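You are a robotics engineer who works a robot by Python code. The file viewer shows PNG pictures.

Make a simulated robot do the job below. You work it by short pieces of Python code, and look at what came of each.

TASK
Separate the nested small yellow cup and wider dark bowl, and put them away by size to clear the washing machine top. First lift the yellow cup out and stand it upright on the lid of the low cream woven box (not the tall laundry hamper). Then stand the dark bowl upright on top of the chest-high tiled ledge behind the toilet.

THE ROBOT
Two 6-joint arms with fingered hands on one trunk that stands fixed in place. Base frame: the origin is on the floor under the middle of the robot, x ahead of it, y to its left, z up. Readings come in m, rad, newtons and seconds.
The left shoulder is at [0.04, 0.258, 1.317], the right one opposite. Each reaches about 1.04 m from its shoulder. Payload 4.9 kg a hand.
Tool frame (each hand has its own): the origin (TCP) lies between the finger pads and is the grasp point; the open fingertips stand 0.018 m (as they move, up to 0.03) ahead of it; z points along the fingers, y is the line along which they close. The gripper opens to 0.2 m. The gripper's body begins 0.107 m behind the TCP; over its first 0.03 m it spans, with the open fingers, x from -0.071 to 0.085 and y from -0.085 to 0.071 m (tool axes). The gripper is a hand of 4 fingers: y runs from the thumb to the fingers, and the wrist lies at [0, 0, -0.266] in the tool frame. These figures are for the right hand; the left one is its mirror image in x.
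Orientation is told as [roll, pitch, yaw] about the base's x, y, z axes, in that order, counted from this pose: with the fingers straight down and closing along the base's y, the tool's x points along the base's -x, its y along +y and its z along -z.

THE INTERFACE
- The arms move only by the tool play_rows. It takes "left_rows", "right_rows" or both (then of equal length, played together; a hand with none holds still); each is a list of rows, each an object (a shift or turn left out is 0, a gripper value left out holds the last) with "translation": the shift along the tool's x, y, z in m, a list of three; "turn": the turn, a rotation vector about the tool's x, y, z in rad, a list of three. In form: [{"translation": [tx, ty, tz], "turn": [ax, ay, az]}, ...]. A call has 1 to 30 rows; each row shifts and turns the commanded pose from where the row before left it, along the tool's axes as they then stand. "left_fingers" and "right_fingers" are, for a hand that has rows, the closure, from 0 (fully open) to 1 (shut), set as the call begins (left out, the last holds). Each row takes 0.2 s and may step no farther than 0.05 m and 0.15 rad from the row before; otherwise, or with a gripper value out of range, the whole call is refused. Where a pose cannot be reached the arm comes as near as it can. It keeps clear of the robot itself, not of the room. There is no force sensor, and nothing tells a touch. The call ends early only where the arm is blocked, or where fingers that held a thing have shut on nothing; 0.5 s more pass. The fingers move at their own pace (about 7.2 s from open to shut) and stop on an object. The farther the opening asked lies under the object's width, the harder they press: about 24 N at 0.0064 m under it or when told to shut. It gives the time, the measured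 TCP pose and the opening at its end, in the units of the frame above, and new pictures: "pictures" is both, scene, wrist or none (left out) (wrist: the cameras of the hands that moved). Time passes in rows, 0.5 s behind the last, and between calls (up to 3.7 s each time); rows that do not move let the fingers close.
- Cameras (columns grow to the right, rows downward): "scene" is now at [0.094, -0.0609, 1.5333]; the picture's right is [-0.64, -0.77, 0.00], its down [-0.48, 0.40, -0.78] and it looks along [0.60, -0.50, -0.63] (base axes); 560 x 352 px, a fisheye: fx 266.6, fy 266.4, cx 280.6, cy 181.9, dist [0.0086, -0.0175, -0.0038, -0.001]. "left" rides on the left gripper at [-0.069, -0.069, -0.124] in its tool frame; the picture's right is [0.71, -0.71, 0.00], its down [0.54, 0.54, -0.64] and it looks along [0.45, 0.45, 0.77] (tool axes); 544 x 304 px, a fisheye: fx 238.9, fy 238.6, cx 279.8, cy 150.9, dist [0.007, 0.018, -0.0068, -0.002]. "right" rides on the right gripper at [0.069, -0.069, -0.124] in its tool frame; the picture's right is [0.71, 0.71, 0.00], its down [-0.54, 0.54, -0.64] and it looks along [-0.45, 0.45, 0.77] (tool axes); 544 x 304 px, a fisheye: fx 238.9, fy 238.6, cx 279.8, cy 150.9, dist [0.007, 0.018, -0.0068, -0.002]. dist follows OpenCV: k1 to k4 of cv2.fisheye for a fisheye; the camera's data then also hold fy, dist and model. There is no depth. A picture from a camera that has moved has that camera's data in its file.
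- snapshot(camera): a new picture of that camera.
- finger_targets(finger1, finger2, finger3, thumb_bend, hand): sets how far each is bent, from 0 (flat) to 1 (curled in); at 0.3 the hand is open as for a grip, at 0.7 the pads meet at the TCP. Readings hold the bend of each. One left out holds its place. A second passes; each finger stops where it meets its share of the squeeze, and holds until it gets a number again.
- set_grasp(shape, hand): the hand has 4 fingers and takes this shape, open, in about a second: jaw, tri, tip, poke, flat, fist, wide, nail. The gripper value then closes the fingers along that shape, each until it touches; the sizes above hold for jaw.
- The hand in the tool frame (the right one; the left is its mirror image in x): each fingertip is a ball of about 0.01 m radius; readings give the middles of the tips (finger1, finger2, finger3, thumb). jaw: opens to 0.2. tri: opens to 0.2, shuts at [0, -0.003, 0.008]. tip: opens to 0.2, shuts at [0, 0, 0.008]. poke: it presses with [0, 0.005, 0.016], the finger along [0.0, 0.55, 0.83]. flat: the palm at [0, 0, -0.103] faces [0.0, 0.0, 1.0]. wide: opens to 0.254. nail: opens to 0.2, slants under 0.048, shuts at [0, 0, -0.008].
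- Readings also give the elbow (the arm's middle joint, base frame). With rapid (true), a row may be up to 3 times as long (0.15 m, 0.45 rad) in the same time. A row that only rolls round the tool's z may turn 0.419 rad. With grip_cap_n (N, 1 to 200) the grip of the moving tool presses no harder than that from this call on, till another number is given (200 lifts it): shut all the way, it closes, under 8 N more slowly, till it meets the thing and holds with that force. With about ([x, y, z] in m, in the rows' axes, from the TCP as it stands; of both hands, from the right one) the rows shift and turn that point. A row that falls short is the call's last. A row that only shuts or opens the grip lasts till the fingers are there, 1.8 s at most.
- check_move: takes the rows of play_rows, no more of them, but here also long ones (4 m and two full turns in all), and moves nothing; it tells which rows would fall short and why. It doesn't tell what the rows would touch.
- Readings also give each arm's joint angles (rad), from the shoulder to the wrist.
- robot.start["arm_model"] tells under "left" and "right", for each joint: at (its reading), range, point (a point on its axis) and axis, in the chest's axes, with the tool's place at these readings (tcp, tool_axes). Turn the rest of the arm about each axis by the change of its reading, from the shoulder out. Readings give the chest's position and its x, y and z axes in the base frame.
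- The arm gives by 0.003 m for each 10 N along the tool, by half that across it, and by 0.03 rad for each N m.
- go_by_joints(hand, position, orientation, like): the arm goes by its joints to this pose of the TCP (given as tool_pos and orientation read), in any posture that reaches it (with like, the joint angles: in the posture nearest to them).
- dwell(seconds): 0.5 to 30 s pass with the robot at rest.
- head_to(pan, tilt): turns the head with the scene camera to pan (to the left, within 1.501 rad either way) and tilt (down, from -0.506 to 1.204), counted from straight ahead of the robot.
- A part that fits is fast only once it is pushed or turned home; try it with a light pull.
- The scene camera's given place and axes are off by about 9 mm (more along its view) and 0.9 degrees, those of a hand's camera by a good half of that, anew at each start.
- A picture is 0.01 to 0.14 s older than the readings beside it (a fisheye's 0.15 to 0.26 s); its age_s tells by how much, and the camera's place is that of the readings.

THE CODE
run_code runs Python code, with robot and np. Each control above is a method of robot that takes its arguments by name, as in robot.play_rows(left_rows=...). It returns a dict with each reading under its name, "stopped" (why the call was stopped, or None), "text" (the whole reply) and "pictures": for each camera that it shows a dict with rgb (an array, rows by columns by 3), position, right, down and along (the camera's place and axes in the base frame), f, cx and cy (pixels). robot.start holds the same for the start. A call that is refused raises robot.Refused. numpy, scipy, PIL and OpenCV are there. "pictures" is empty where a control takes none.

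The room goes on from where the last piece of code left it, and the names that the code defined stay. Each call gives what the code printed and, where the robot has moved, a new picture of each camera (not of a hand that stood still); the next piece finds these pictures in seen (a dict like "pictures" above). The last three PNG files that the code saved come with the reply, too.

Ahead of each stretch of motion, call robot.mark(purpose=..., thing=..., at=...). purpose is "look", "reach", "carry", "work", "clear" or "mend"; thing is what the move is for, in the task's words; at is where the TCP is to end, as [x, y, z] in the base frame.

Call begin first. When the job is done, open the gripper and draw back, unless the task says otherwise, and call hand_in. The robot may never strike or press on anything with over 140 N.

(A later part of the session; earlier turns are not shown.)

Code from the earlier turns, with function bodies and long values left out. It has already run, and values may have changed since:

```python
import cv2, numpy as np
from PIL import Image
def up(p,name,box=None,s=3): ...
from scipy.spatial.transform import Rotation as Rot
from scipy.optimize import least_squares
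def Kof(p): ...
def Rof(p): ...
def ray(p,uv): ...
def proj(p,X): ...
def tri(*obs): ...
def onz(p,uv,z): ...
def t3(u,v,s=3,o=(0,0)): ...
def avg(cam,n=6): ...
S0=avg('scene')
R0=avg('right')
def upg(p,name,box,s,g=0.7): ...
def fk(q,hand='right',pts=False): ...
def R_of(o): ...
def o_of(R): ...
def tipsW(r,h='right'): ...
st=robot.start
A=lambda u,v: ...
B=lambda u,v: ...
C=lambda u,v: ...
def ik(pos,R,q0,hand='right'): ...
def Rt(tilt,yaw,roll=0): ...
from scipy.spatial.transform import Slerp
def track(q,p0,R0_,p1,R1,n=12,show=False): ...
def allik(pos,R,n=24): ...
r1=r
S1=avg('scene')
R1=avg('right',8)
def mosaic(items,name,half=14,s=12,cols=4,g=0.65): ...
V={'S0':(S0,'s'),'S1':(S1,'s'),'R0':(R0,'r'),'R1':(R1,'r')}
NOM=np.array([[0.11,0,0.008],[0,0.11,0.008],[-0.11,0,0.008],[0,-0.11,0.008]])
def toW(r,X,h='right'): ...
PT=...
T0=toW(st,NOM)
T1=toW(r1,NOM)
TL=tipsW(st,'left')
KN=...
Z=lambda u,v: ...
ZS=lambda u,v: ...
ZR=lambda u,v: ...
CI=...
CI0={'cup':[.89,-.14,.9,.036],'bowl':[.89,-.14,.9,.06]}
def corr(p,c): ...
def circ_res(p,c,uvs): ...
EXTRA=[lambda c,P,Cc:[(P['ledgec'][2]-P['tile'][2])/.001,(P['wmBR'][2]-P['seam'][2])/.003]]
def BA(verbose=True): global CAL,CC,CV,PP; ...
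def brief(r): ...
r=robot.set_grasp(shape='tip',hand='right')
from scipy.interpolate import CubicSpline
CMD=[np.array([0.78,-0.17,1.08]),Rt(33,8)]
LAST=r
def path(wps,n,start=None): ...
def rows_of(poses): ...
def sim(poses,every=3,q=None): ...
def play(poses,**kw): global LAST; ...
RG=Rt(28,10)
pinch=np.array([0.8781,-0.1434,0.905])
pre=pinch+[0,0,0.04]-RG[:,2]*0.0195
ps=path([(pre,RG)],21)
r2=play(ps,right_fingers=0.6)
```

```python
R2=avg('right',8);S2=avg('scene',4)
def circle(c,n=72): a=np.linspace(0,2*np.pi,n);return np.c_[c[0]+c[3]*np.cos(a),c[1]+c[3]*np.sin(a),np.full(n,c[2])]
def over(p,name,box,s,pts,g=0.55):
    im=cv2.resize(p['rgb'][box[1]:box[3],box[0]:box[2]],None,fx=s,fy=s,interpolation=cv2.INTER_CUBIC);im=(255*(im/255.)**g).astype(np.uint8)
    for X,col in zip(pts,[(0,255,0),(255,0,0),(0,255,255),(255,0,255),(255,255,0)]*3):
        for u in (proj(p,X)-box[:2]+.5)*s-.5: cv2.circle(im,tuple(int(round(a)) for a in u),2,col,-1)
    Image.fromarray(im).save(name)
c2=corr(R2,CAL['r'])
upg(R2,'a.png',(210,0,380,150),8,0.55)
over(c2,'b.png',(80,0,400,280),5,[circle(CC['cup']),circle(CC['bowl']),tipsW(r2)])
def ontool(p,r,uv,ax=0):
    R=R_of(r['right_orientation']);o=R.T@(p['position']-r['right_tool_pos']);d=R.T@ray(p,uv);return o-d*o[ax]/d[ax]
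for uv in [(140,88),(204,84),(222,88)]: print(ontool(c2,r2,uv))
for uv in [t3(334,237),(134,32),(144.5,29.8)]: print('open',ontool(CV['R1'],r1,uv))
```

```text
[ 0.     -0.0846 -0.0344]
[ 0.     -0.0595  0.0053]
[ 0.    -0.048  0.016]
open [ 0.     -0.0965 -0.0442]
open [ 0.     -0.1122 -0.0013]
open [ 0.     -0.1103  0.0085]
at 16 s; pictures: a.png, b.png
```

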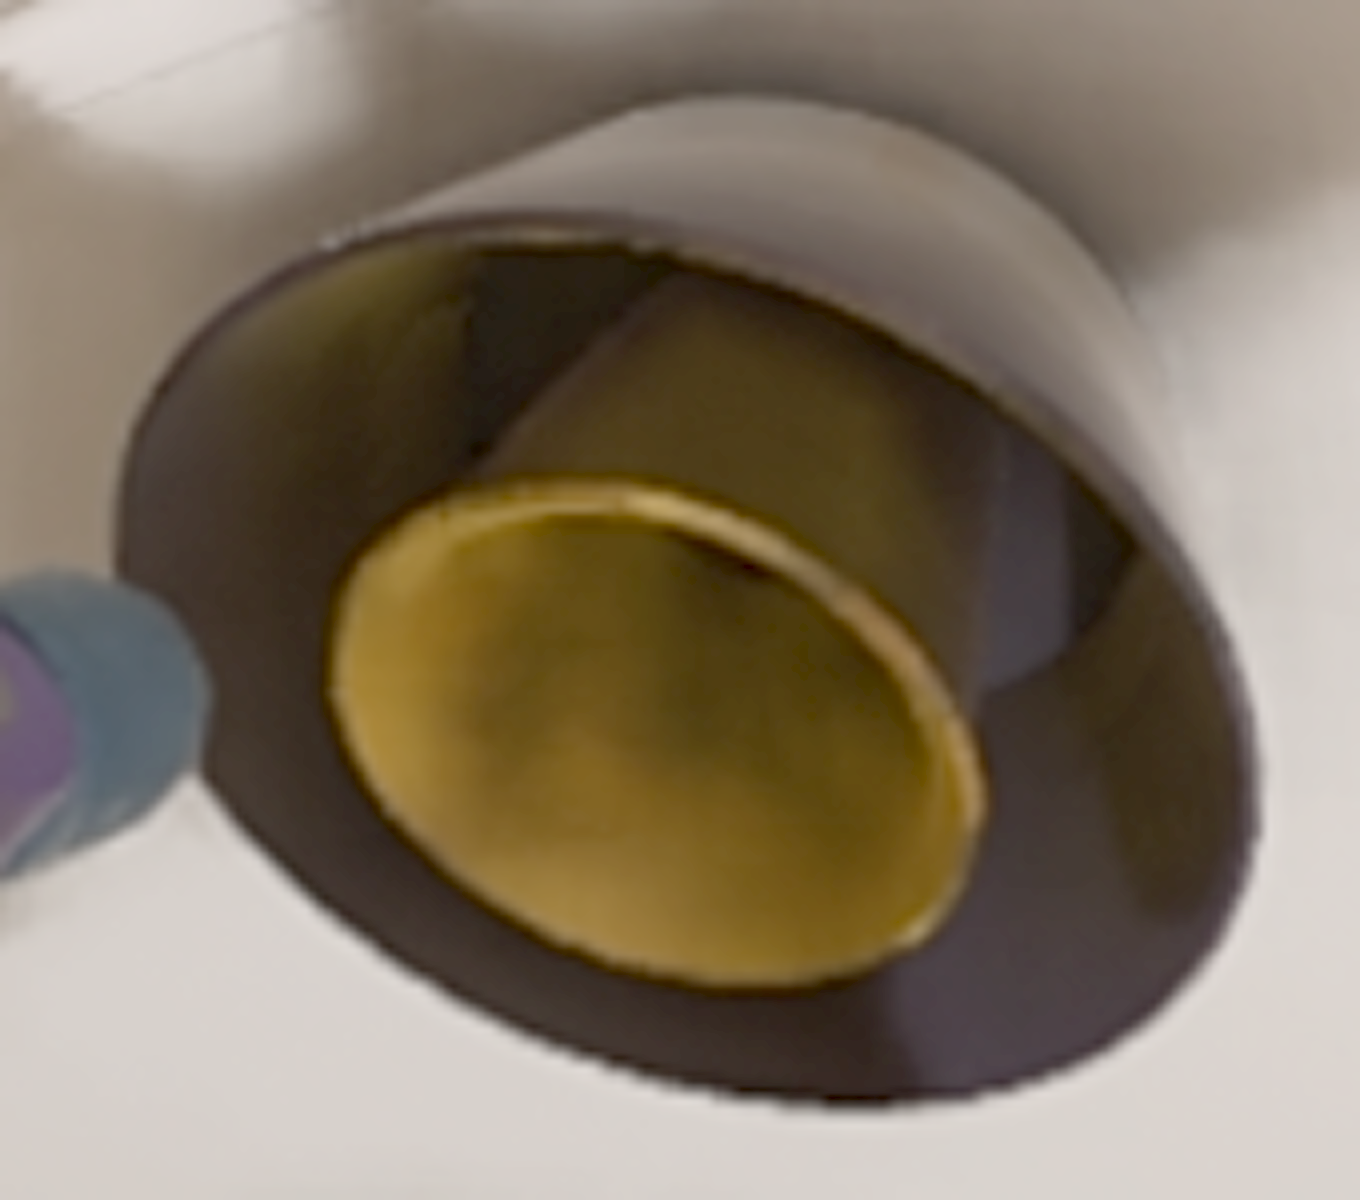

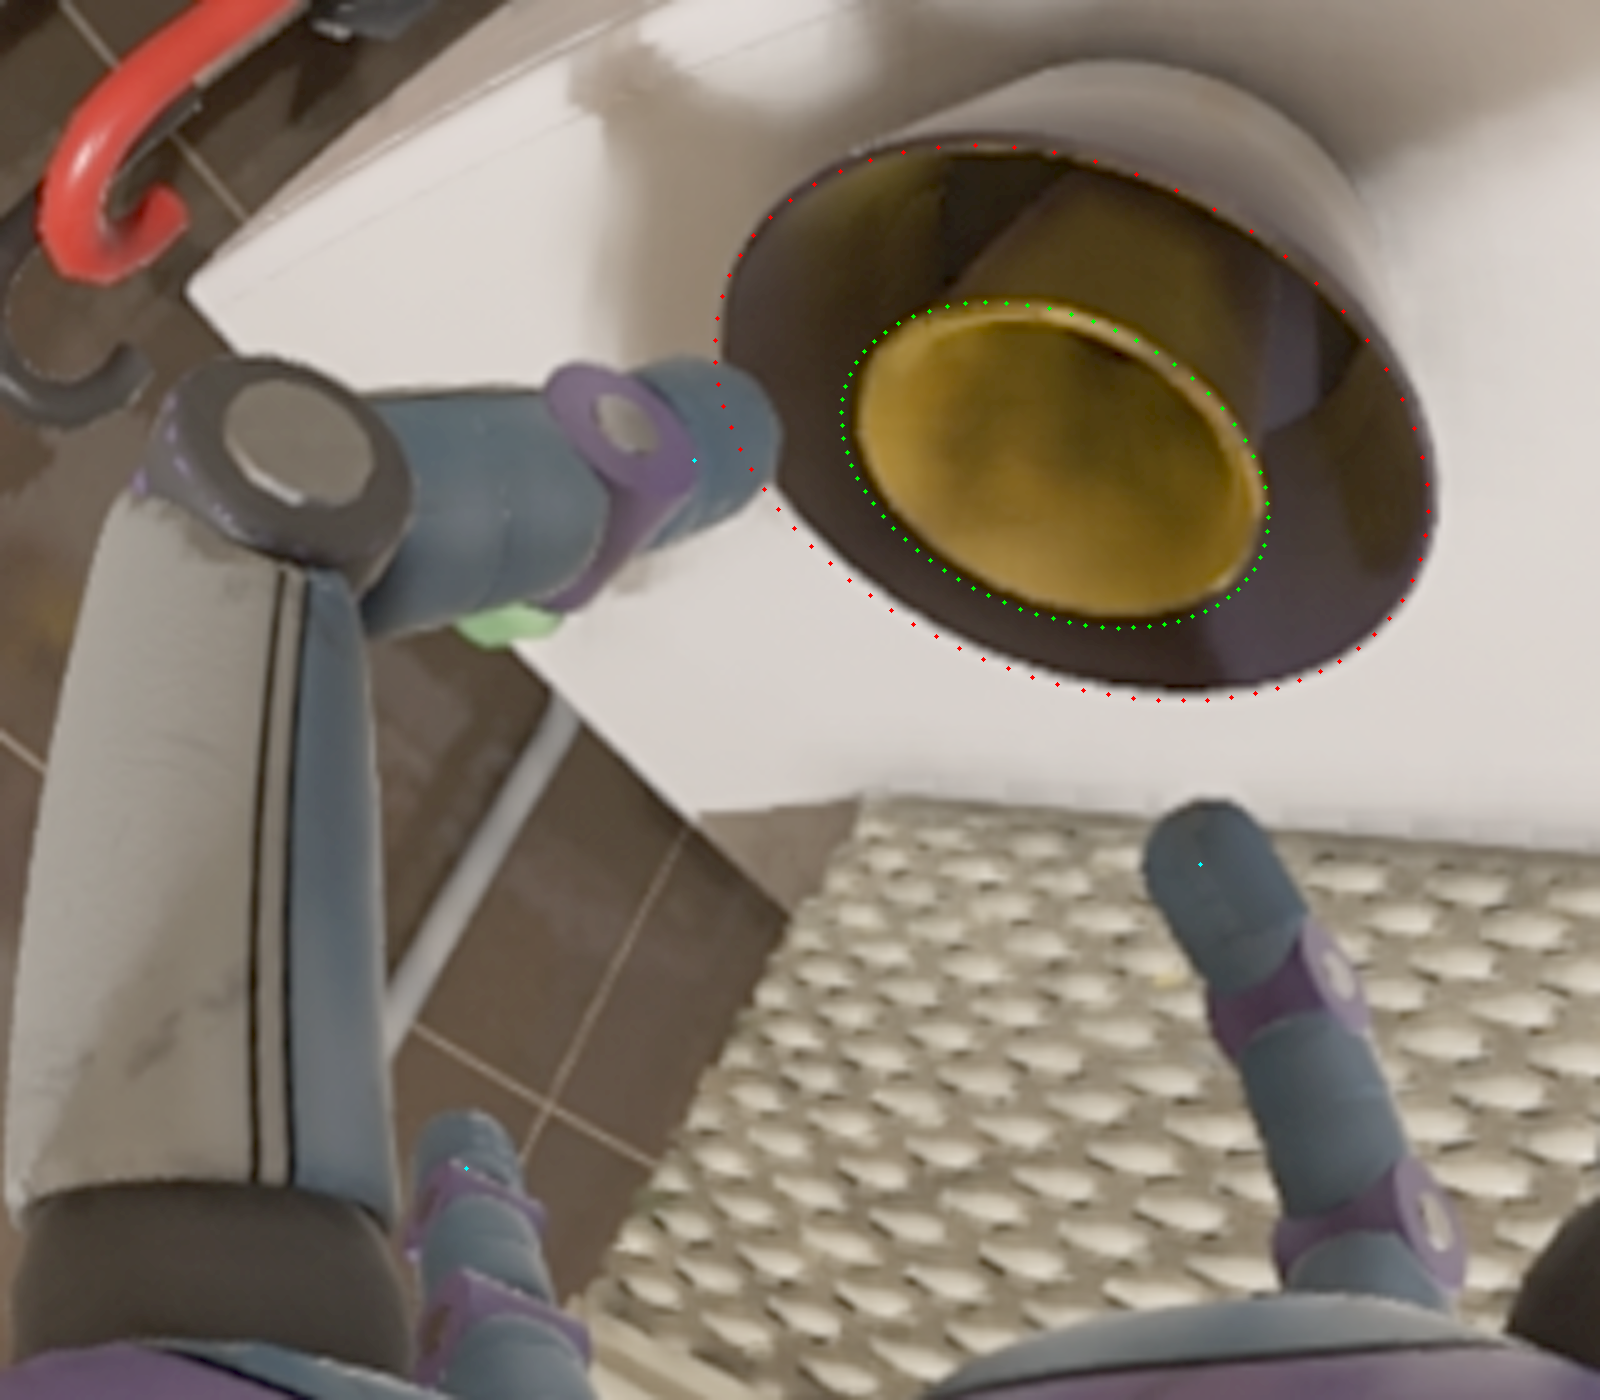

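```python
V['R2']=(R2,'r');Y=lambda u,v:t3(u,v,8,(210,0));W=lambda u,v:t3(u,v,5,(80,0))
CI['cup'].append(('R2',[Y(*x) for x in [(328,690),(340,605),(400,528),(490,484),(600,477),(700,497),(800,543),(900,627),(965,720),(987,805),(965,890),(910,950),(830,980),(740,989),(640,974),(540,935),(440,865),(365,777)]]))
CI['bowl'][0]=('R1',[Z(*x) for x in [(162,470),(180,370),(240,285),(330,226),(1060,630),(1072,720),(1045,830),(970,908),(870,952),(760,963),(640,950),(500,893),(380,818),(260,705),(190,590)]])
CI['bowl'].append(('R2',[Y(*x) for x in [(112,540),(130,430),(200,330),(300,257),(420,218),(540,210),(660,226),(1200,580),(1245,690),(1262,800),(1240,910),(1170,1005),(1060,1072),(960,1101),(860,1110),(720,1096),(580,1058),(440,988),(320,900),(215,785)]]))
CI['bowlin']=[('R2',[Y(*x) for x in [(460,249),(560,246),(660,258),(780,294),(880,340),(980,402),(1060,466),(1135,545)]])];CI0['bowlin']=[.879,-.143,.91,.058]
EXTRA.append(lambda c,P,Cc:(Cc['bowlin'][:3]-Cc['bowl'][:3])/.0003)
PT['wmBR'].append(('R2',W(183,288)))
T2=toW(r2,[[0,.05,.008],[0,-.05,.008]])
KN+= [('R2',T2[0],W(1206,862),1),('R2',T2[1],W(695,443),1.5)]
BA()
def radial(p,uv,c):
    d=ray(p,uv);o=p['position'];t=np.linspace(0.05,.5,4000);X=o+t[:,None]*d
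    return X[:,2],np.hypot(X[:,0]-c[0],X[:,1]-c[1])
def profile(obs,c,zs):
    rr=[radial(p,uv,c) for p,uv in obs]
    return [(round(z,3),round(min(np.interp(z,a[::-1],b[::-1]) for a,b in rr),4)) for z in zs]
c2=CV['R2']
print('bowl',np.array(profile([(c2,Y(*x)) for x in [(400,210),(470,178),(540,148),(610,117),(680,98),(760,92),(850,104),(930,133),(1010,180),(1080,243),(1135,315),(1165,400)]],CC['bowl'],np.arange(.835,.91,.005))).T)
for side in ([(490,455),(540,398),(600,337),(660,285)],[(975,680),(985,590),(995,500),(1000,440)]):
    print('cup',np.array(profile([(c2,Y(*x)) for x in side],CC['cup'],np.arange(.86,.912,.005))).T)
def ontool(p,r,uv,x=0):
    R=R_of(r['right_orientation']);o=R.T@(p['position']-r['right_tool_pos']);d=R.T@ray(p,uv);return o+d*(x-o[0])/d[0]
for uv in [W(300,440),W(625,425),W(1332,975),W(1433,1222)]: print(ontool(c2,r2,uv,.0105))
```

```text
rms 0.44837281476526414 {'s': array([-0.0016,  0.0033,  0.0024, -0.003 ,  0.0074,  0.0003]), 'r': array([ 0.0016,  0.0013,  0.0001, -0.0019,  0.0052, -0.0081])}
wmBR [ 1.1932 -0.299   0.844 ] [0.0062 0.0016 0.0033] [[-0.5, 0.3], [0.0, 0.0], [-0.2, -0.3], [-0.1, 0.1]]
blue [ 1.3337 -0.0286  1.0804] [0.0074 0.0029 0.0024] [[-0.1, -0.3], [0.1, -0.2], [-0.0, -0.1]]
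orange [ 1.1796 -0.4518  1.0056] [0.0058 0.0023 0.0026] [[0.4, -0.6], [0.1, -0.1], [0.2, 0.0]]
ledgec [ 0.8778 -0.9224  1.2452] [0.0083 0.007  0.0042] [[0.1, 0.2], [-0.0, 0.1]]
tile [ 0.5284 -0.8563  1.2451] [0.0035 0.0056 0.0041] [[-0.1, -0.1], [-0.0, -0.1]]
holeFR [0.7724 0.1079 1.1084] [0.0043 0.003  0.0032] [[-0.1, -0.1], [-0.0, -0.2]]
seam [ 0.6411 -0.1646  0.8438] [0.0028 0.0019 0.0035] [[0.1, 0.0], [0.0, 0.1]]
dry [ 0.8277 -0.3819  0.6591] [0.0058 0.0024 0.008 ] [[0.2, 0.1], [0.0, 0.2]]
knob [ 1.3118 -0.023   1.1217] [0.0086 0.0031 0.0021] [[0.1, -0.2], [0.1, -0.0]]
soap [ 1.1623 -0.1554  0.863 ] [0.0086 0.0022 0.0053] [[0.1, -0.1], [-0.3, -0.2], [0.2, 0.2]]
S0 [-0.3  0.3]; S0 [-0.1  0.4]; S0 [-0.1 -0.8]; S0 [ 0.3 -0.1]; S0 [-0.   0.1]; R1 [-0.2  1.2]; S1 [ 0.4 -0.3]; S1 [0.5 0.1]; R1 [ 0.3 -1. ]; R1 [ 0.6 -1. ]; R1 [-0.1  0.4]; R1 [ 0.3 -0.2]; R2 [-0.5  0. ]; R2 [0.3 1.7]; 
 cup [ 0.8809 -0.1419  0.9091  0.036 ] [0.0018 0.0013 0.0019 0.0005] [[0.8, 0.2, 0.0, 0.3, 0.3, 0.4, 0.1, 0.2, 0.5, 0.1, -0.1, 0.2, 0.4, 0.4, 0.1, 0.0, 0.5], [-0.1, 0.1, 0.4, 0.5, 0.5, 0.6, 0.6, 0.1, -0.2], [0.1, 0.3, 0.6, 0.3, -0.1, 0.0, 0.3, 0.2], [-0.2, -1.1, -1.0, -0.1, 0.3, 0.4, 0.3, -0.3, -0.3, -0.3, -0.5, -0.1, -0.2, 0.2, 0.4, 0.3, -0.1, -0.4]]

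 bowl [ 0.8798 -0.1428  0.9076  0.0616] [0.0015 0.001  0.0015 0.0006] [[0.1, 0.1, 0.0, 0.2, -0.7, -0.2, 0.5, 0.4, 0.3, 0.2, 0.3, -0.5, -0.7, -0.5, -0.2], [0.2, 0.1, -0.2, 0.2, 0.1, -0.5, 0.3, -0.4], [-0.4, -0.1, -0.2, -0.1, 0.2, 0.1, -0.3, -0.6], [0.2, 0.5, 0.0, 0.3, 0.3, -0.1, -0.7, -0.1, -0.2, 0.2, 0.5, 0.2, -0.1, 0.1, 0.2, 0.1, 0.2, -0.3, -0.7, -1.1]]

 bowlin [ 0.8799 -0.1429  0.9077  0.0578] [0.0015 0.0011 0.0016 0.0007] [[0.6, 0.4, 0.2, -0.3, -0.6, -0.6, -0.2, 0.5]]
bowl [[0.835  0.84   0.845  0.85   0.855  0.86   0.865  0.87   0.875  0.88
  0.885  0.89   0.895  0.9    0.905  0.91  ]
 [0.0374 0.0402 0.0428 0.0453 0.0468 0.0482 0.0499 0.0514 0.0528 0.0541
  0.0557 0.0569 0.0584 0.06   0.0619 0.064 ]]
cup [[0.86   0.865  0.87   0.875  0.88   0.885  0.89   0.895  0.9    0.905
  0.91  ]
 [0.0271 0.0281 0.0287 0.0291 0.0301 0.0301 0.0308 0.0322 0.0342 0.0366
  0.0395]]
cup [[0.86   0.865  0.87   0.875  0.88   0.885  0.89   0.895  0.9    0.905
  0.91  ]
 [0.0268 0.0278 0.0278 0.0285 0.0298 0.0298 0.0305 0.0318 0.0338 0.0363
  0.0392]]
[ 0.0105 -0.0823 -0.0499]
[ 0.0105 -0.0607 -0.0168]
[ 0.0105  0.0646 -0.0134]
[ 0.0105  0.08   -0.0506]
at 16 s; pictures: none, as the robot has not moved
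```

```python
ob=[(CV['R2'],[Y(*x) for x in [(680,98),(760,92),(850,104),(930,133),(1010,180),(1080,243)]]),(CV['R1'],[Z(*x) for x in [(620,103),(690,95),(780,105),(860,140),(940,195),(1000,255)]])]
s=least_squares(lambda x:np.concatenate([circ_res(p,[*CC['bowl'][:2],*x],u) for p,u in ob]),[.845,.04]);print('base',s.x,s.fun)
RG=Rt(25,10)
pinch=np.array([0.8803,-0.1424,0.912])
tgt=pinch-RG[:,2]*0.008
ps=path([(tgt+[0,0,0.018],RG),(tgt,RG)],9);sim(ps,2)
print('low finger',tgt+RG@[0.146,0,-0.0128])
robot.mark(purpose='reach',thing='small yellow cup',at=(tgt-[0,0,.007]).tolist())
r3=play(ps,right_fingers=0.63)
R3=avg('right',8);c3=corr(R3,CAL['r'])
over(c3,'a.png',(170,20,400,220),6,[circle(CC['cup']),circle(CC['bowl']),tipsW(r3)])
upg(R3,'b.png',(190,40,390,210),7,0.5)
```

```text
base [0.8533 0.0471] [-0.0896  0.2294  0.4287  0.2766  0.0802 -0.182  -0.4444 -0.1717  0.1742
 -0.1733 -0.3625 -0.2736]
0 [ 0.87   -0.1448  0.9603] [ 0.94 -0.14  0.    0.88  0.43 -1.61 -1.17] 0.0
2 [ 0.8734 -0.1439  0.9521] [ 0.97 -0.14  0.    0.81  0.42 -1.58 -1.18] 0.0
4 [ 0.8766 -0.1431  0.94  ] [ 1.01 -0.14  0.    0.72  0.41 -1.54 -1.19] 0.0
6 [ 0.8773 -0.1429  0.9269] [ 1.02 -0.14  0.    0.68  0.39 -1.5  -1.21] 0.0
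8 [ 0.877  -0.143   0.9193] [ 1.01 -0.14  0.    0.66  0.39 -1.48 -1.21] 0.0
low finger [ 0.7413 -0.1669  0.8691]
{'stopped': None, 'time': 18.4, 'right_tool_pos': [0.8775, -0.1437, 0.9203], 'right_orientation': [0.007, -0.436, 0.174], 'right_finger_gap': 0.0739, 'right_bend': [0.0, 0.56, 0.0, 0.55], 'right_fingertips': [[0.1444, 0.0002, -0.0111], [0.001, 0.0454, 0.0075], [-0.146, 0.0009, -0.0133], [-0.0004, -0.0475, 0.0074]], 'right_joint angles': [1.009, -0.133, 0.0, 0.67, 0.394, -1.482, -1.215]}
cmd [ 0.877  -0.143   0.9193] [-0.     -0.4363  0.1745]
at 18 s; pictures: scene, right, a.png, b.png
```

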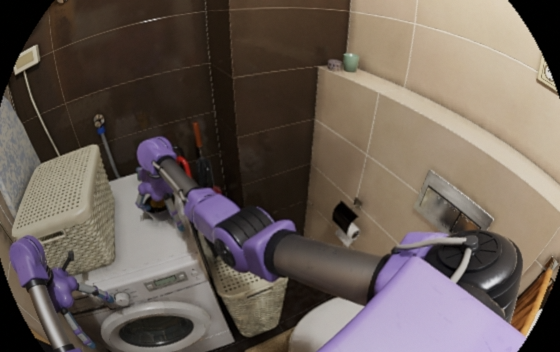

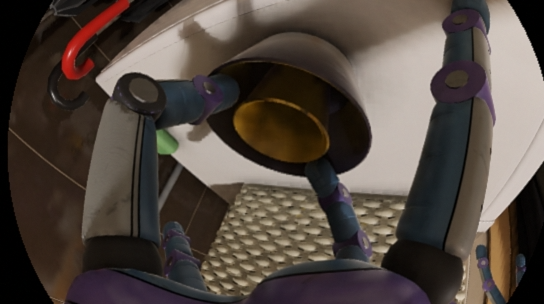

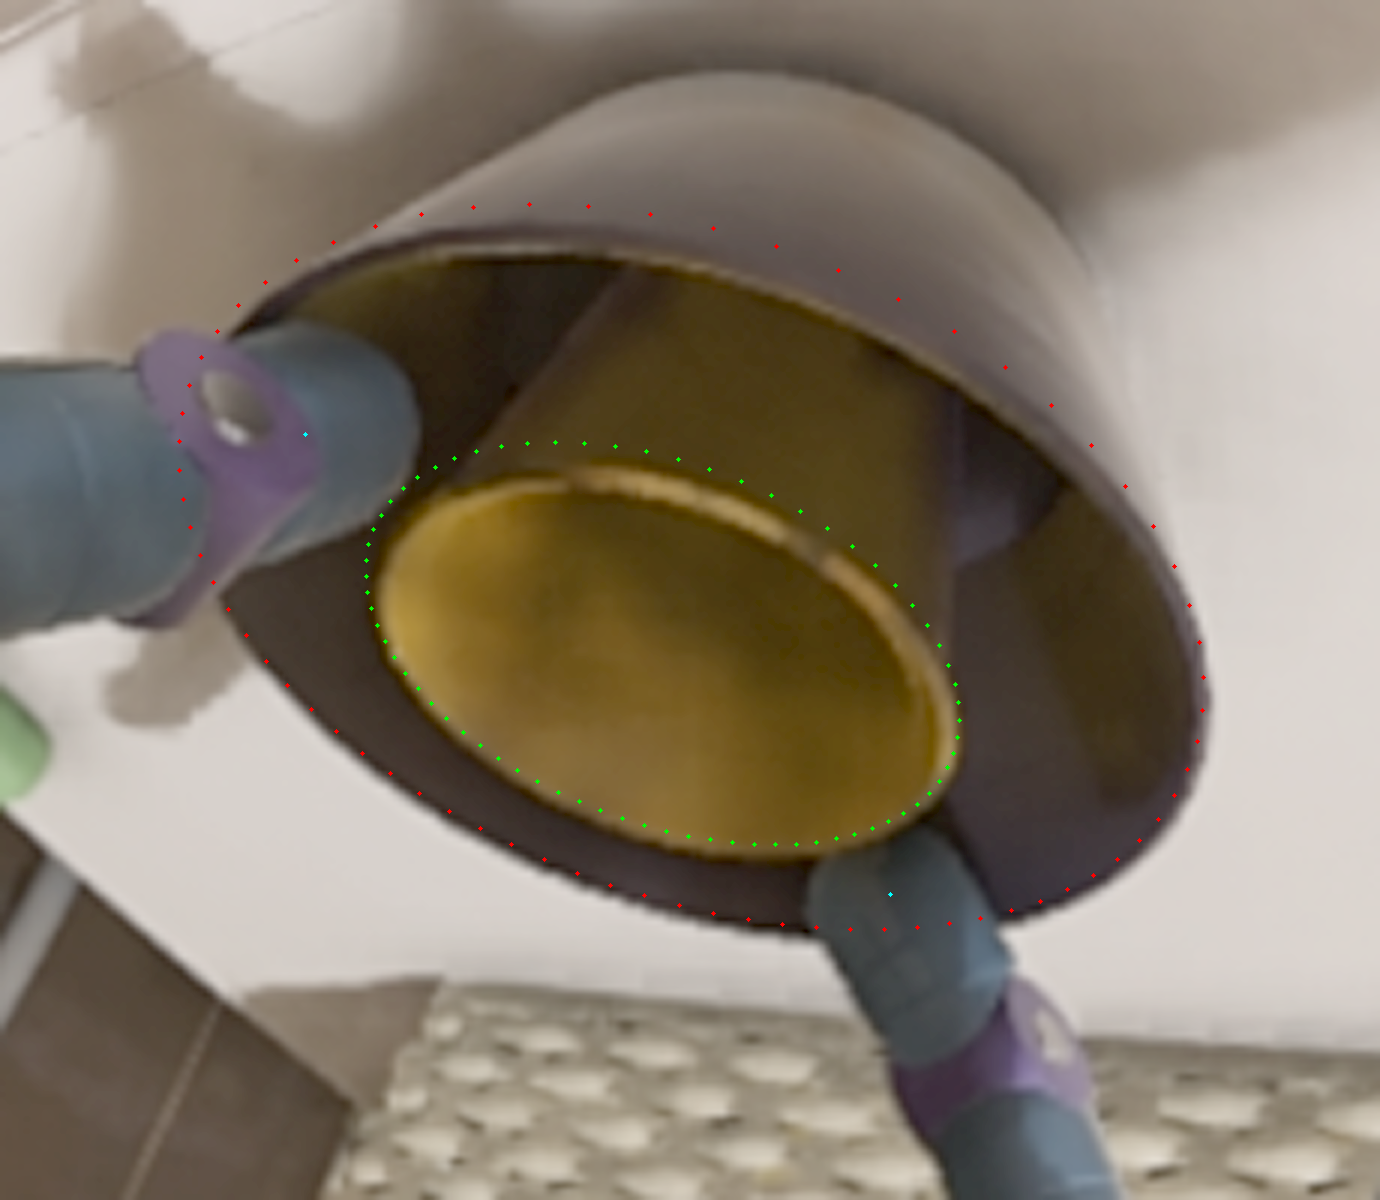

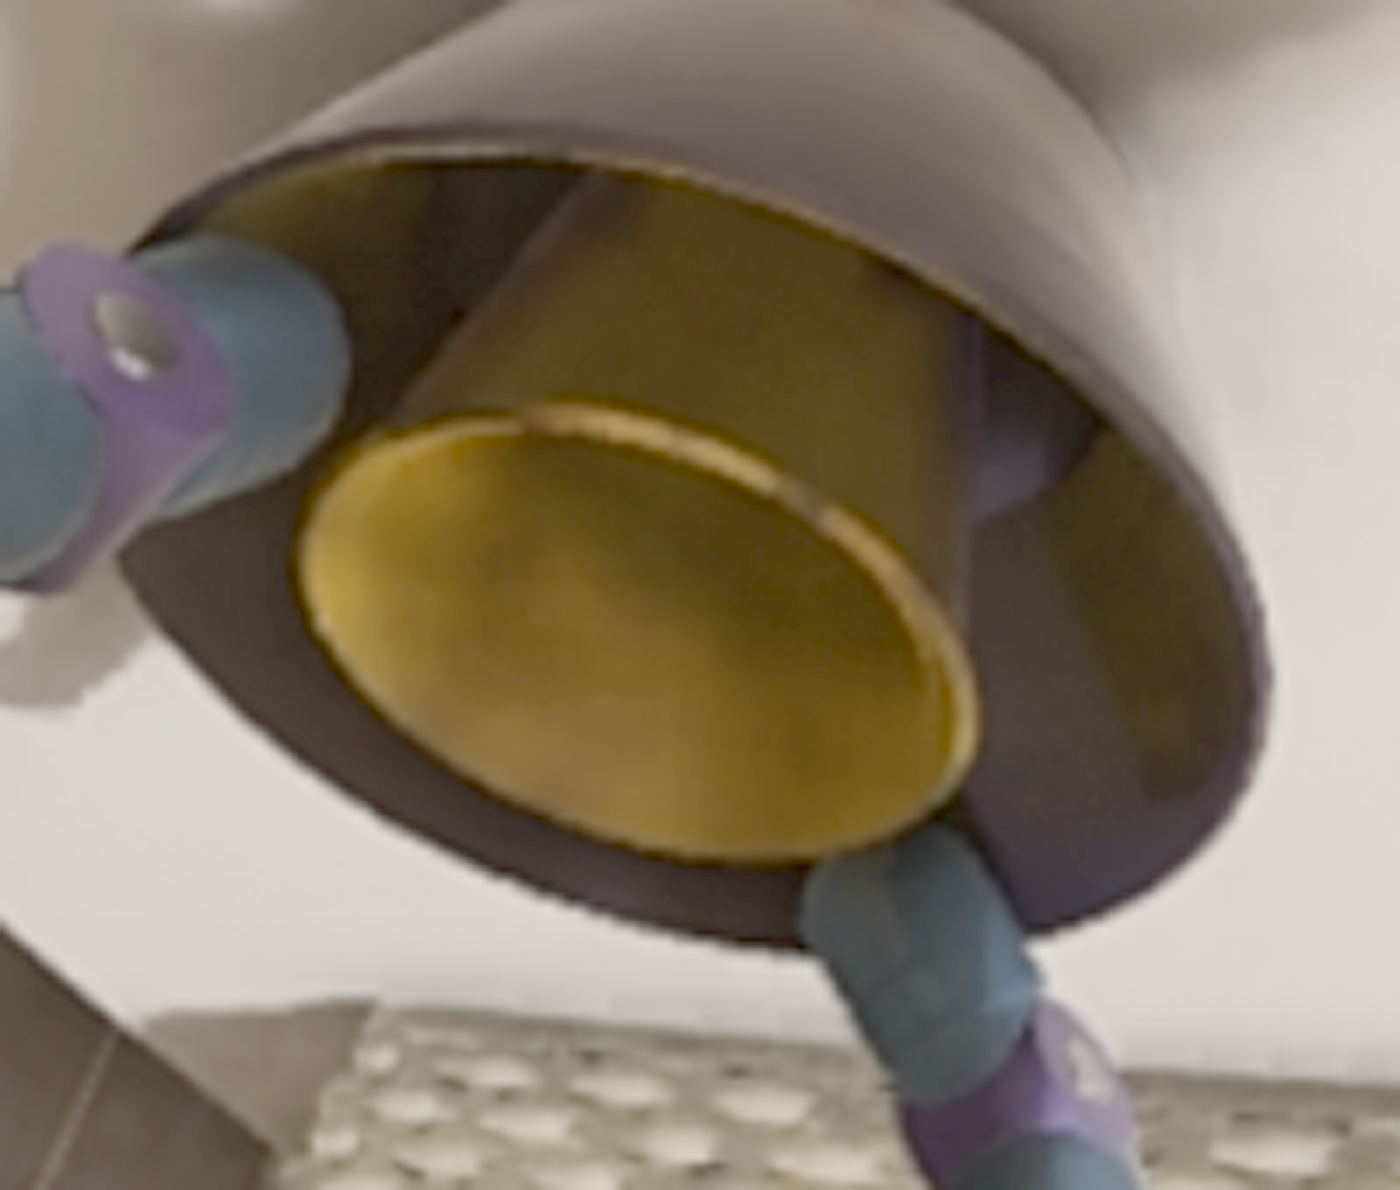

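```python
RD_={'R0':st,'R1':r1,'R2':r2,'R3':r3}
V['R3']=(R3,'r');U=lambda u,v:t3(u,v,7,(190,40))
CI['cup'].append(('R3',[U(*x) for x in [(298,560),(315,490),(390,435),(480,408),(590,401),(700,432),(820,492),(910,570),(965,660),(980,725),(955,790),(880,840),(800,860),(720,863),(620,845),(510,798),(400,722),(325,635)]]))
CI['bowl'].append(('R3',[U(*x) for x in [(140,232),(240,165),(350,130),(460,122),(580,130),(1205,490),(1250,585),(1272,690),(1250,795),(1180,875),(1080,927),(790,953),(660,934),(520,886),(380,812),(250,712),(150,612)]]))
CI['bowlin'].append(('R3',[U(*x) for x in [(240,192),(340,163),(460,157),(560,162),(680,184),(800,226),(900,276),(1000,341),(1090,420)]]))
def toolcorr(p,r,c):
    q=dict(p);o=np.array(r['right_tool_pos']);Rm=Rot.from_rotvec(c[3:]).as_matrix()
    q['position']=o+c[:3]+Rm@(p['position']-o);q['right'],q['down'],q['along']=(Rm@Rof(p)).T;return q
def BA(verbose=True):
    global CAL,PP,CC,CV
    pn=list(PT);cn=list(CI);rv=[k for k in V if V[k][1]=='r']
    x0=np.r_[np.zeros(12+6*len(rv)),np.ravel([tri(*[(V[k][0],uv) for k,uv in PT[n]])[0] for n in pn]),np.ravel([CI0[n] for n in cn])]
    def un(x):
        cal={'s':x[:6],'r':x[6:12]};o=12;cv={}
        for k,(p,t) in V.items():
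            cv[k]=cv[k+'m']=corr(p,cal[t])
            if t=='r': cal[k]=x[o:o+6];cv[k]=toolcorr(cv[k],RD_[k],x[o:o+6]);o+=6
        P={n:x[o+3*i:o+3*i+3] for i,n in enumerate(pn)};o+=3*len(pn)
        return cal,cv,P,{n:x[o+4*i:o+4*i+4] for i,n in enumerate(cn)}
    def f(x):
        cal,cv,P,Cc=un(x)
        res=[x[:6]/np.array([.005,.005,.008,.01,.01,.01]),x[6:12]/np.array([.003,.003,.005,.006,.006,.006]),x[12:12+6*len(rv)]/np.tile([.0006]*3+[.0035]*3,len(rv))]
        for n in pn:
            for k,uv in PT[n]: res.append((proj(cv[k],P[n])[0]-uv)/.5)
        for k,X,uv,s in KN:
            own=k in RD_ and np.linalg.norm(X-RD_[k]['right_tool_pos'])<.16
            res.append((proj(cv[k+'m' if own else k],X)[0]-uv)/s)
        for n in cn:
            for k,uvs in CI[n]: res.append(circ_res(cv[k],Cc[n],uvs)/.8)
        for e in EXTRA: res.append(np.array(e(cv,P,Cc)))
        return np.concatenate(res)
    s=least_squares(f,x0,loss='soft_l1',f_scale=2,x_scale=.01,max_nfev=15)
    CAL,CV,PP,CC=un(s.x)
    sd=un(np.sqrt(np.diag(np.linalg.inv(s.jac.T@s.jac))))
    print('rms',np.sqrt(np.mean(s.fun**2)),CAL)
    for n in pn: print(n,PP[n],sd[2][n],[(proj(CV[k],PP[n])[0]-uv).round(1).tolist() for k,uv in PT[n]] if verbose else '')
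    for n in cn: print(n,CC[n],sd[3][n],[(k,np.sqrt(np.mean(circ_res(CV[k],CC[n],u)**2)).round(2).item()) for k,u in CI[n]])
BA()
print(toW(r3,[[0,.047,.008],[0,-.047,.008],[0,0,.008]])+CAL['R3'][:3])
```

```text
rms 0.5872171798997119 {'s': array([-0.0005,  0.0033,  0.0028, -0.0025,  0.0054, -0.0002]), 'r': array([ 0.0018,  0.001 ,  0.0004, -0.003 ,  0.0047, -0.0094]), 'R0': array([-0.    ,  0.0001,  0.    ,  0.0001,  0.0005,  0.0009]), 'R1': array([ 0.0001,  0.0004, -0.0001,  0.0015,  0.003 ,  0.0007]), 'R2': array([ 0.0002,  0.0003,  0.0009,  0.0008, -0.0017,  0.0004]), 'R3': array([-0.    , -0.0008, -0.0006, -0.0019, -0.0034, -0.0001])}
wmBR [ 1.1944 -0.2981  0.8441] [0.0057 0.0016 0.0032] [[-0.5, 0.3], [0.1, 0.0], [-0.3, -0.1], [0.1, -0.0]]
blue [ 1.3361 -0.027   1.0802] [0.0066 0.0028 0.0023] [[-0.1, -0.2], [0.1, -0.1], [0.0, -0.1]]
orange [ 1.1818 -0.4515  1.0049] [0.0052 0.0021 0.0024] [[0.5, -0.5], [0.0, -0.2], [0.2, 0.2]]
ledgec [ 0.8805 -0.9232  1.2449] [0.0076 0.0063 0.0037] [[0.1, 0.2], [-0.0, 0.1]]
tile [ 0.5296 -0.8567  1.2448] [0.0032 0.005  0.0037] [[-0.1, -0.0], [-0.0, -0.0]]
holeFR [0.7726 0.1085 1.1082] [0.0038 0.0026 0.0029] [[-0.1, -0.1], [-0.0, -0.1]]
seam [ 0.6416 -0.1645  0.8436] [0.0026 0.0017 0.0033] [[0.1, 0.0], [0.0, 0.2]]
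dry [ 0.8297 -0.3817  0.6576] [0.0052 0.0021 0.007 ] [[0.1, 0.2], [-0.0, 0.2]]
knob [ 1.31   -0.0232  1.122 ] [0.008  0.0031 0.002 ] [[0.4, -0.1], [0.0, -0.0]]
soap [ 1.1659 -0.154   0.8612] [0.0076 0.0021 0.0048] [[-0.0, -0.0], [-0.4, -0.1], [0.1, 0.2]]
cup [ 0.8802 -0.1417  0.9102  0.0356] [0.0014 0.0011 0.0014 0.0004] [('R1', 0.46), ('S0', 0.42), ('R0', 0.37), ('R2', 0.43), ('R3', 0.75)]
bowl [ 0.8795 -0.1426  0.9085  0.0615] [0.0013 0.001  0.0013 0.0005] [('R1', 0.39), ('S0', 0.32), ('R0', 0.29), ('R2', 0.4), ('R3', 0.45)]
bowlin [ 0.88   -0.1428  0.9086  0.0581] [0.0013 0.001  0.0013 0.0007] [('R2', 0.39), ('R3', 0.79)]
[[ 0.8725 -0.0976  0.9127]
 [ 0.8891 -0.1901  0.9121]
 [ 0.8808 -0.1439  0.9124]]
at 18 s; pictures: none, as the robot has not moved
```

```python
def lin(d,n,hold=0):
    d=np.array(d,float);o=[(CMD[0]+d*(i+1)/n,CMD[1]) for i in range(n)];return o+[o[-1]]*hold
robot.mark(purpose='reach',thing='small yellow cup',at=(CMD[0]+[-0.0005,0.0012,-0.0075]).tolist())
play(lin([-0.0005,0.0012,-0.0045],2))
r4=play(lin([0,0,-0.003],1,2),right_fingers=1.0,grip_cap_n=5)
R4=avg('right',6);c4=corr(R4,CAL['r'])
over(c4,'a.png',(170,20,400,220),6,[circle(CC['cup']),circle(CC['bowl']),tipsW(r4)])
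```

```text
{'stopped': None, 'time': 19.4, 'right_tool_pos': [0.8763, -0.142, 0.9168], 'right_orientation': [0.008, -0.438, 0.172], 'right_finger_gap': 0.0735, 'right_bend': [0.0, 0.56, 0.0, 0.55], 'right_fingertips': [[0.1444, 0.0002, -0.0111], [-0.0009, 0.0437, 0.0065], [-0.146, 0.0009, -0.0133], [-0.0001, -0.0458, 0.0079]], 'right_joint angles': [1.002, -0.134, 0.0, 0.675, 0.393, -1.477, -1.216]}
cmd [ 0.8765 -0.1418  0.9148] [-0.     -0.4363  0.1745]
{'stopped': None, 'time': 20.6, 'right_tool_pos': [0.877, -0.1422, 0.9107], 'right_orientation': [0.008, -0.436, 0.173], 'right_finger_gap': 0.0586, 'right_bend': [0.0, 0.59, 0.0, 0.58], 'right_fingertips': [[0.1378, 0.0001, -0.0058], [-0.0011, 0.0388, 0.0073], [-0.1417, -0.0003, -0.009], [0.0004, -0.0383, 0.0087]], 'right_joint angles': [1.0, -0.134, 0.0, 0.667, 0.389, -1.468, -1.22]}
cmd [ 0.8765 -0.1418  0.9118] [-0.     -0.4363  0.1745]
at 21 s; pictures: scene, right, a.png
```

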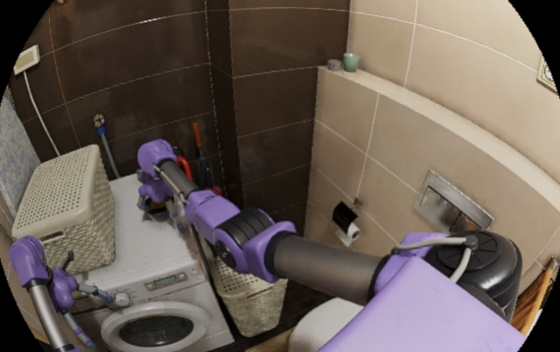

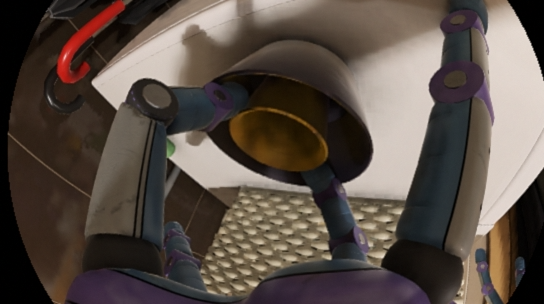

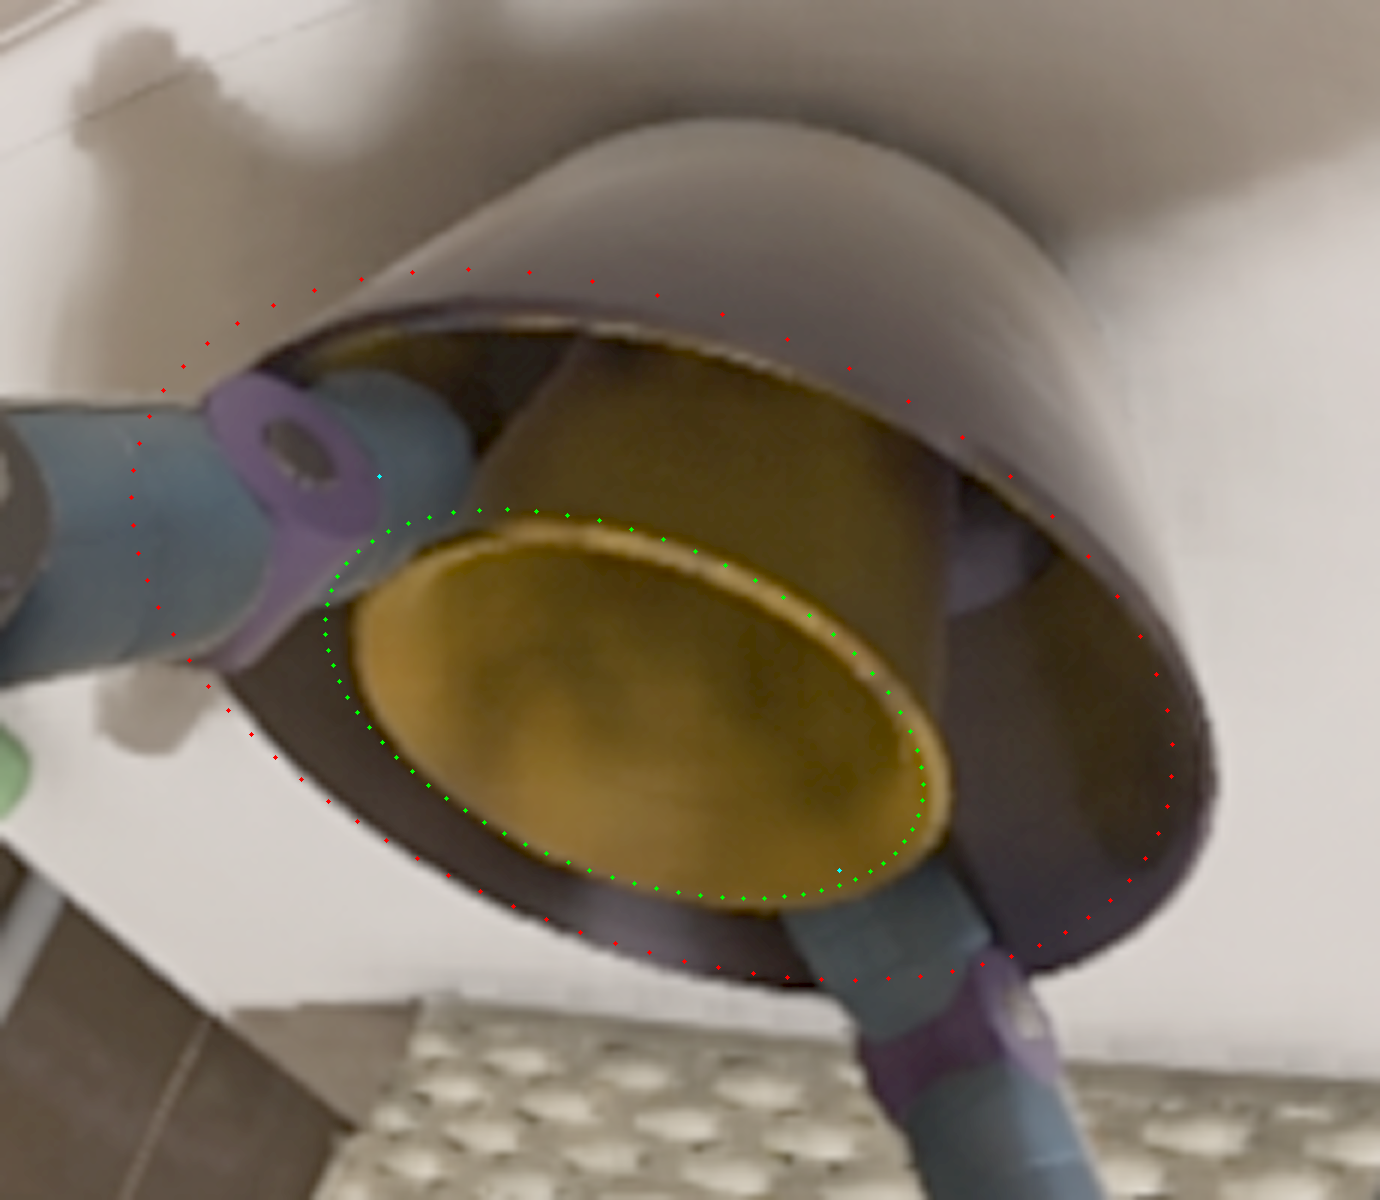

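```python
rr=robot.snapshot(camera='right');brief(rr) if 'right_bend' in rr else print(rr['text'])
Q=lambda u,v:t3(u,v,6,(170,20))
cu=[Q(*x) for x in [(354,630),(375,578),(440,538),(540,519),(640,533),(740,567),(840,622),(920,705),(951,790),(925,860),(850,902),(760,913),(660,900),(560,868),(460,808),(385,722)]]
bo=[Q(*x) for x in [(270,350),(360,312),(480,297),(600,308),(1170,620),(1205,700),(1219,785),(1195,870),(1130,935),(1050,975),(820,993),(700,976),(570,936),(440,874),(320,786),(240,698)]]
for n,u,rad in [('cup',cu,.0356),('bowl',bo,.0615)]:
    s=least_squares(lambda x:circ_res(c4,[*x,rad],u),[.88,-.142,.91]);print(n,s.x,s.fun.round(1))
print(tipsW(r4))
for side in ([(470,505),(510,440),(550,380),(580,340)],[(942,690),(948,600),(955,520),(958,470)]):
    for x in side:
        z,rad=radial(c4,Q(*x),[0.8775,-0.140]);i=np.argmin(rad-0.15*z);print(round(z[i],4),round(rad[i],4),end='; ')
    print()
```

```text
taken
cup [ 0.8773 -0.1393  0.9109] [-0.5 -0.3 -0.4  0.6  0.5  0.4  0.6 -0.1 -0.6 -0.6 -0.1  0.5  0.8  1.1
  0.8 -0.6]
bowl [ 0.8758 -0.1385  0.9095] [ 0.5  0.5 -0.1 -1.1  0.4 -0.1  0.1  0.1 -0.3 -0.  -0.3  0.2  0.3  0.3
 -0.1 -0.6]
[[ 0.7515 -0.1641  0.8578]
 [ 0.8742 -0.1032  0.9048]
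 [ 0.9998 -0.1211  0.9787]
 [ 0.887  -0.1793  0.9024]]
0.8949 0.0291; 0.8836 0.0286; 0.872 0.0278; 0.8633 0.0269; 
0.8963 0.0318; 0.883 0.0301; 0.8698 0.0286; 0.8609 0.0274;
at 21 s; pictures: none, as the robot has not moved
```

```python
robot.mark(purpose='carry',thing='small yellow cup',at=[0.825,0.145,1.17])
r5=play(path([(CMD[0]+[0,0,0.03],RG)],6),grip_cap_n=9)
R5=avg('right',6);c5=corr(R5,CAL['r'])
over(c5,'a.png',(170,0,400,200),6,[circle([0.8773,-0.1393,0.9409,.0356]),circle([0.8758,-0.1385,0.9095,.0615]),tipsW(r5)])
```

```text
{'stopped': None, 'time': 22.3, 'right_tool_pos': [0.8762, -0.1419, 0.9407], 'right_orientation': [0.0, -0.438, 0.176], 'right_finger_gap': 0.058, 'right_bend': [0.25, 0.59, 0.19, 0.59], 'right_fingertips': [[0.117, 0.0001, 0.0053], [-0.001, 0.038, 0.0073], [-0.1234, -0.0008, 0.0031], [0.0004, -0.0383, 0.0087]], 'right_joint angles': [1.007, -0.14, 0.0, 0.726, 0.41, -1.55, -1.187]}
cmd [ 0.8765 -0.1418  0.9418] [-0.     -0.4363  0.1745]
at 22 s; pictures: scene, right, a.png
```

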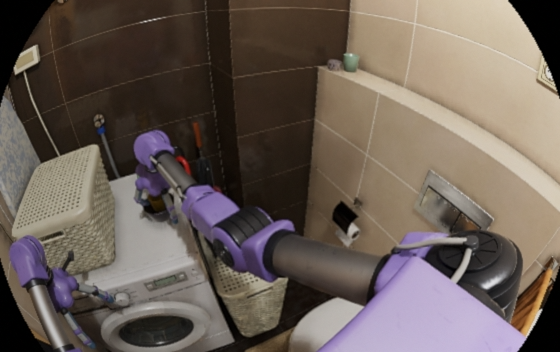

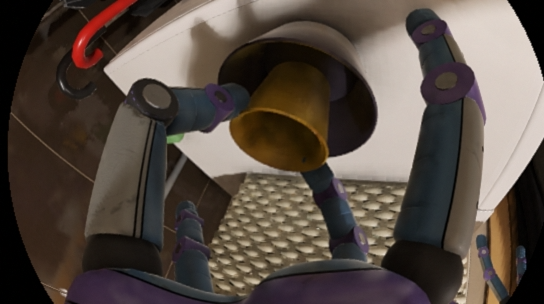

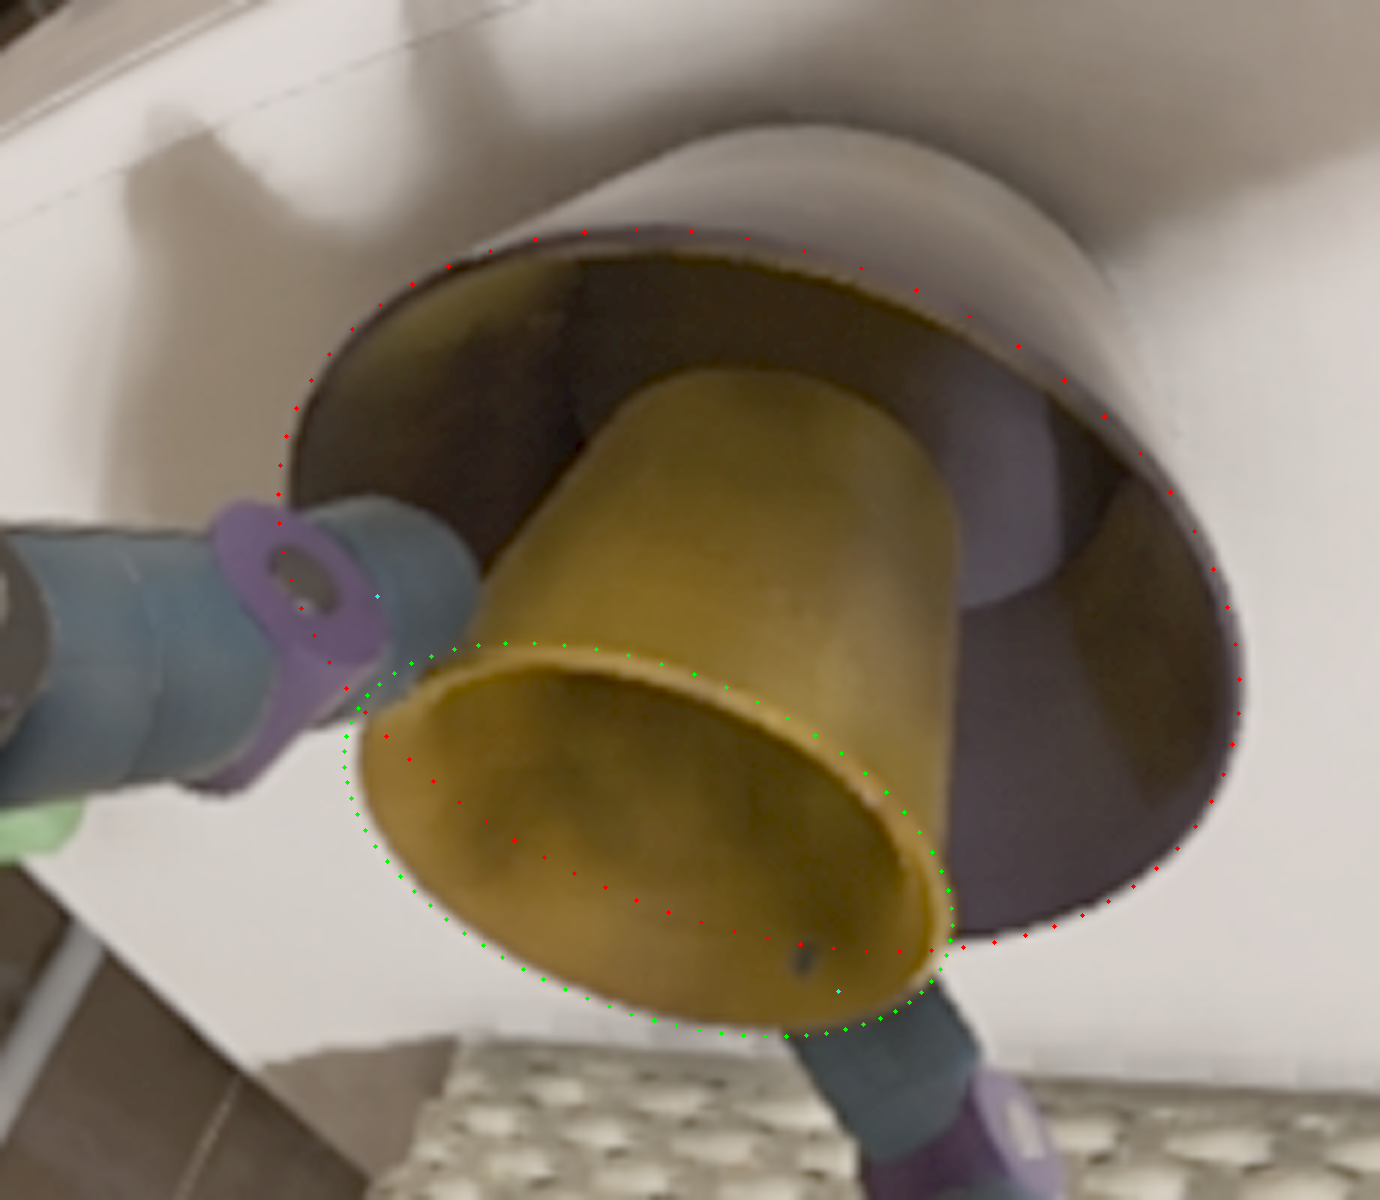

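```python
rr=robot.snapshot(camera='right');print({k:v for k,v in rr.items() if k!='pictures'})
R5b=rr['pictures']['right']
Image.fromarray(cv2.resize(np.vstack([R5['rgb'],R5b['rgb']]),None,fx=2,fy=2,interpolation=cv2.INTER_CUBIC)).save('a.png')
print(proj(c5,tipsW(r5)))
Q=lambda u,v:t3(u,v,6,(170,0))
rim=[Q(*x) for x in [(358,755),(378,703),(440,663),(540,643),(640,657),(740,692),(840,752),(920,832),(953,910),(928,975),(850,1018),(760,1030),(660,1016),(560,984),(460,927),(388,845)]]
bot=[Q(*x) for x in [(650,384),(700,369),(760,366),(820,379),(880,410),(925,452)]]
def circ3_res(p,c,n,rad,uvs):
    n=n/np.linalg.norm(n);out=[]
    for uv in uvs:
        d=ray(p,uv);X=p['position']+d*((c-p['position'])@n)/(d@n);e=X-c;e/=np.linalg.norm(e)
        Y_=proj(p,[c+rad*e,c+rad*e+1e-5*np.cross(n,e)]);t=Y_[1]-Y_[0];t/=np.linalg.norm(t);dd=np.array(uv)-Y_[0];out.append(t[0]*dd[1]-t[1]*dd[0])
    return np.array(out)
for rb in [.024,.025,.026]:
    def f(x):
        n=np.array([x[3],x[4],1]);n=n/np.linalg.norm(n)
        return np.r_[circ3_res(c5,x[:3],n,.0353,rim),circ3_res(c5,x[:3]-n*x[5],n,rb,bot)]
    s=least_squares(f,[.877,-.139,.94,0,0,.06]);print(rb,s.x,np.std(s.fun))
```

```text
{'stopped': None, 'text': 'taken', 'taken': ''}
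[[419.875   25.4464]
 [309.3294 164.6931]
 [184.9961 209.9739]
 [232.4881  98.9045]]
0.024 [ 0.8788 -0.1374  0.9389 -0.0187  0.0092  0.0641] 0.46038500308677677
0.025 [ 0.8789 -0.1373  0.9388 -0.0182  0.0062  0.0627] 0.3755576406660404
0.026 [ 0.879  -0.1372  0.9387 -0.0176  0.0035  0.0614] 0.3188454925401504
at 22 s; pictures: a.png
```

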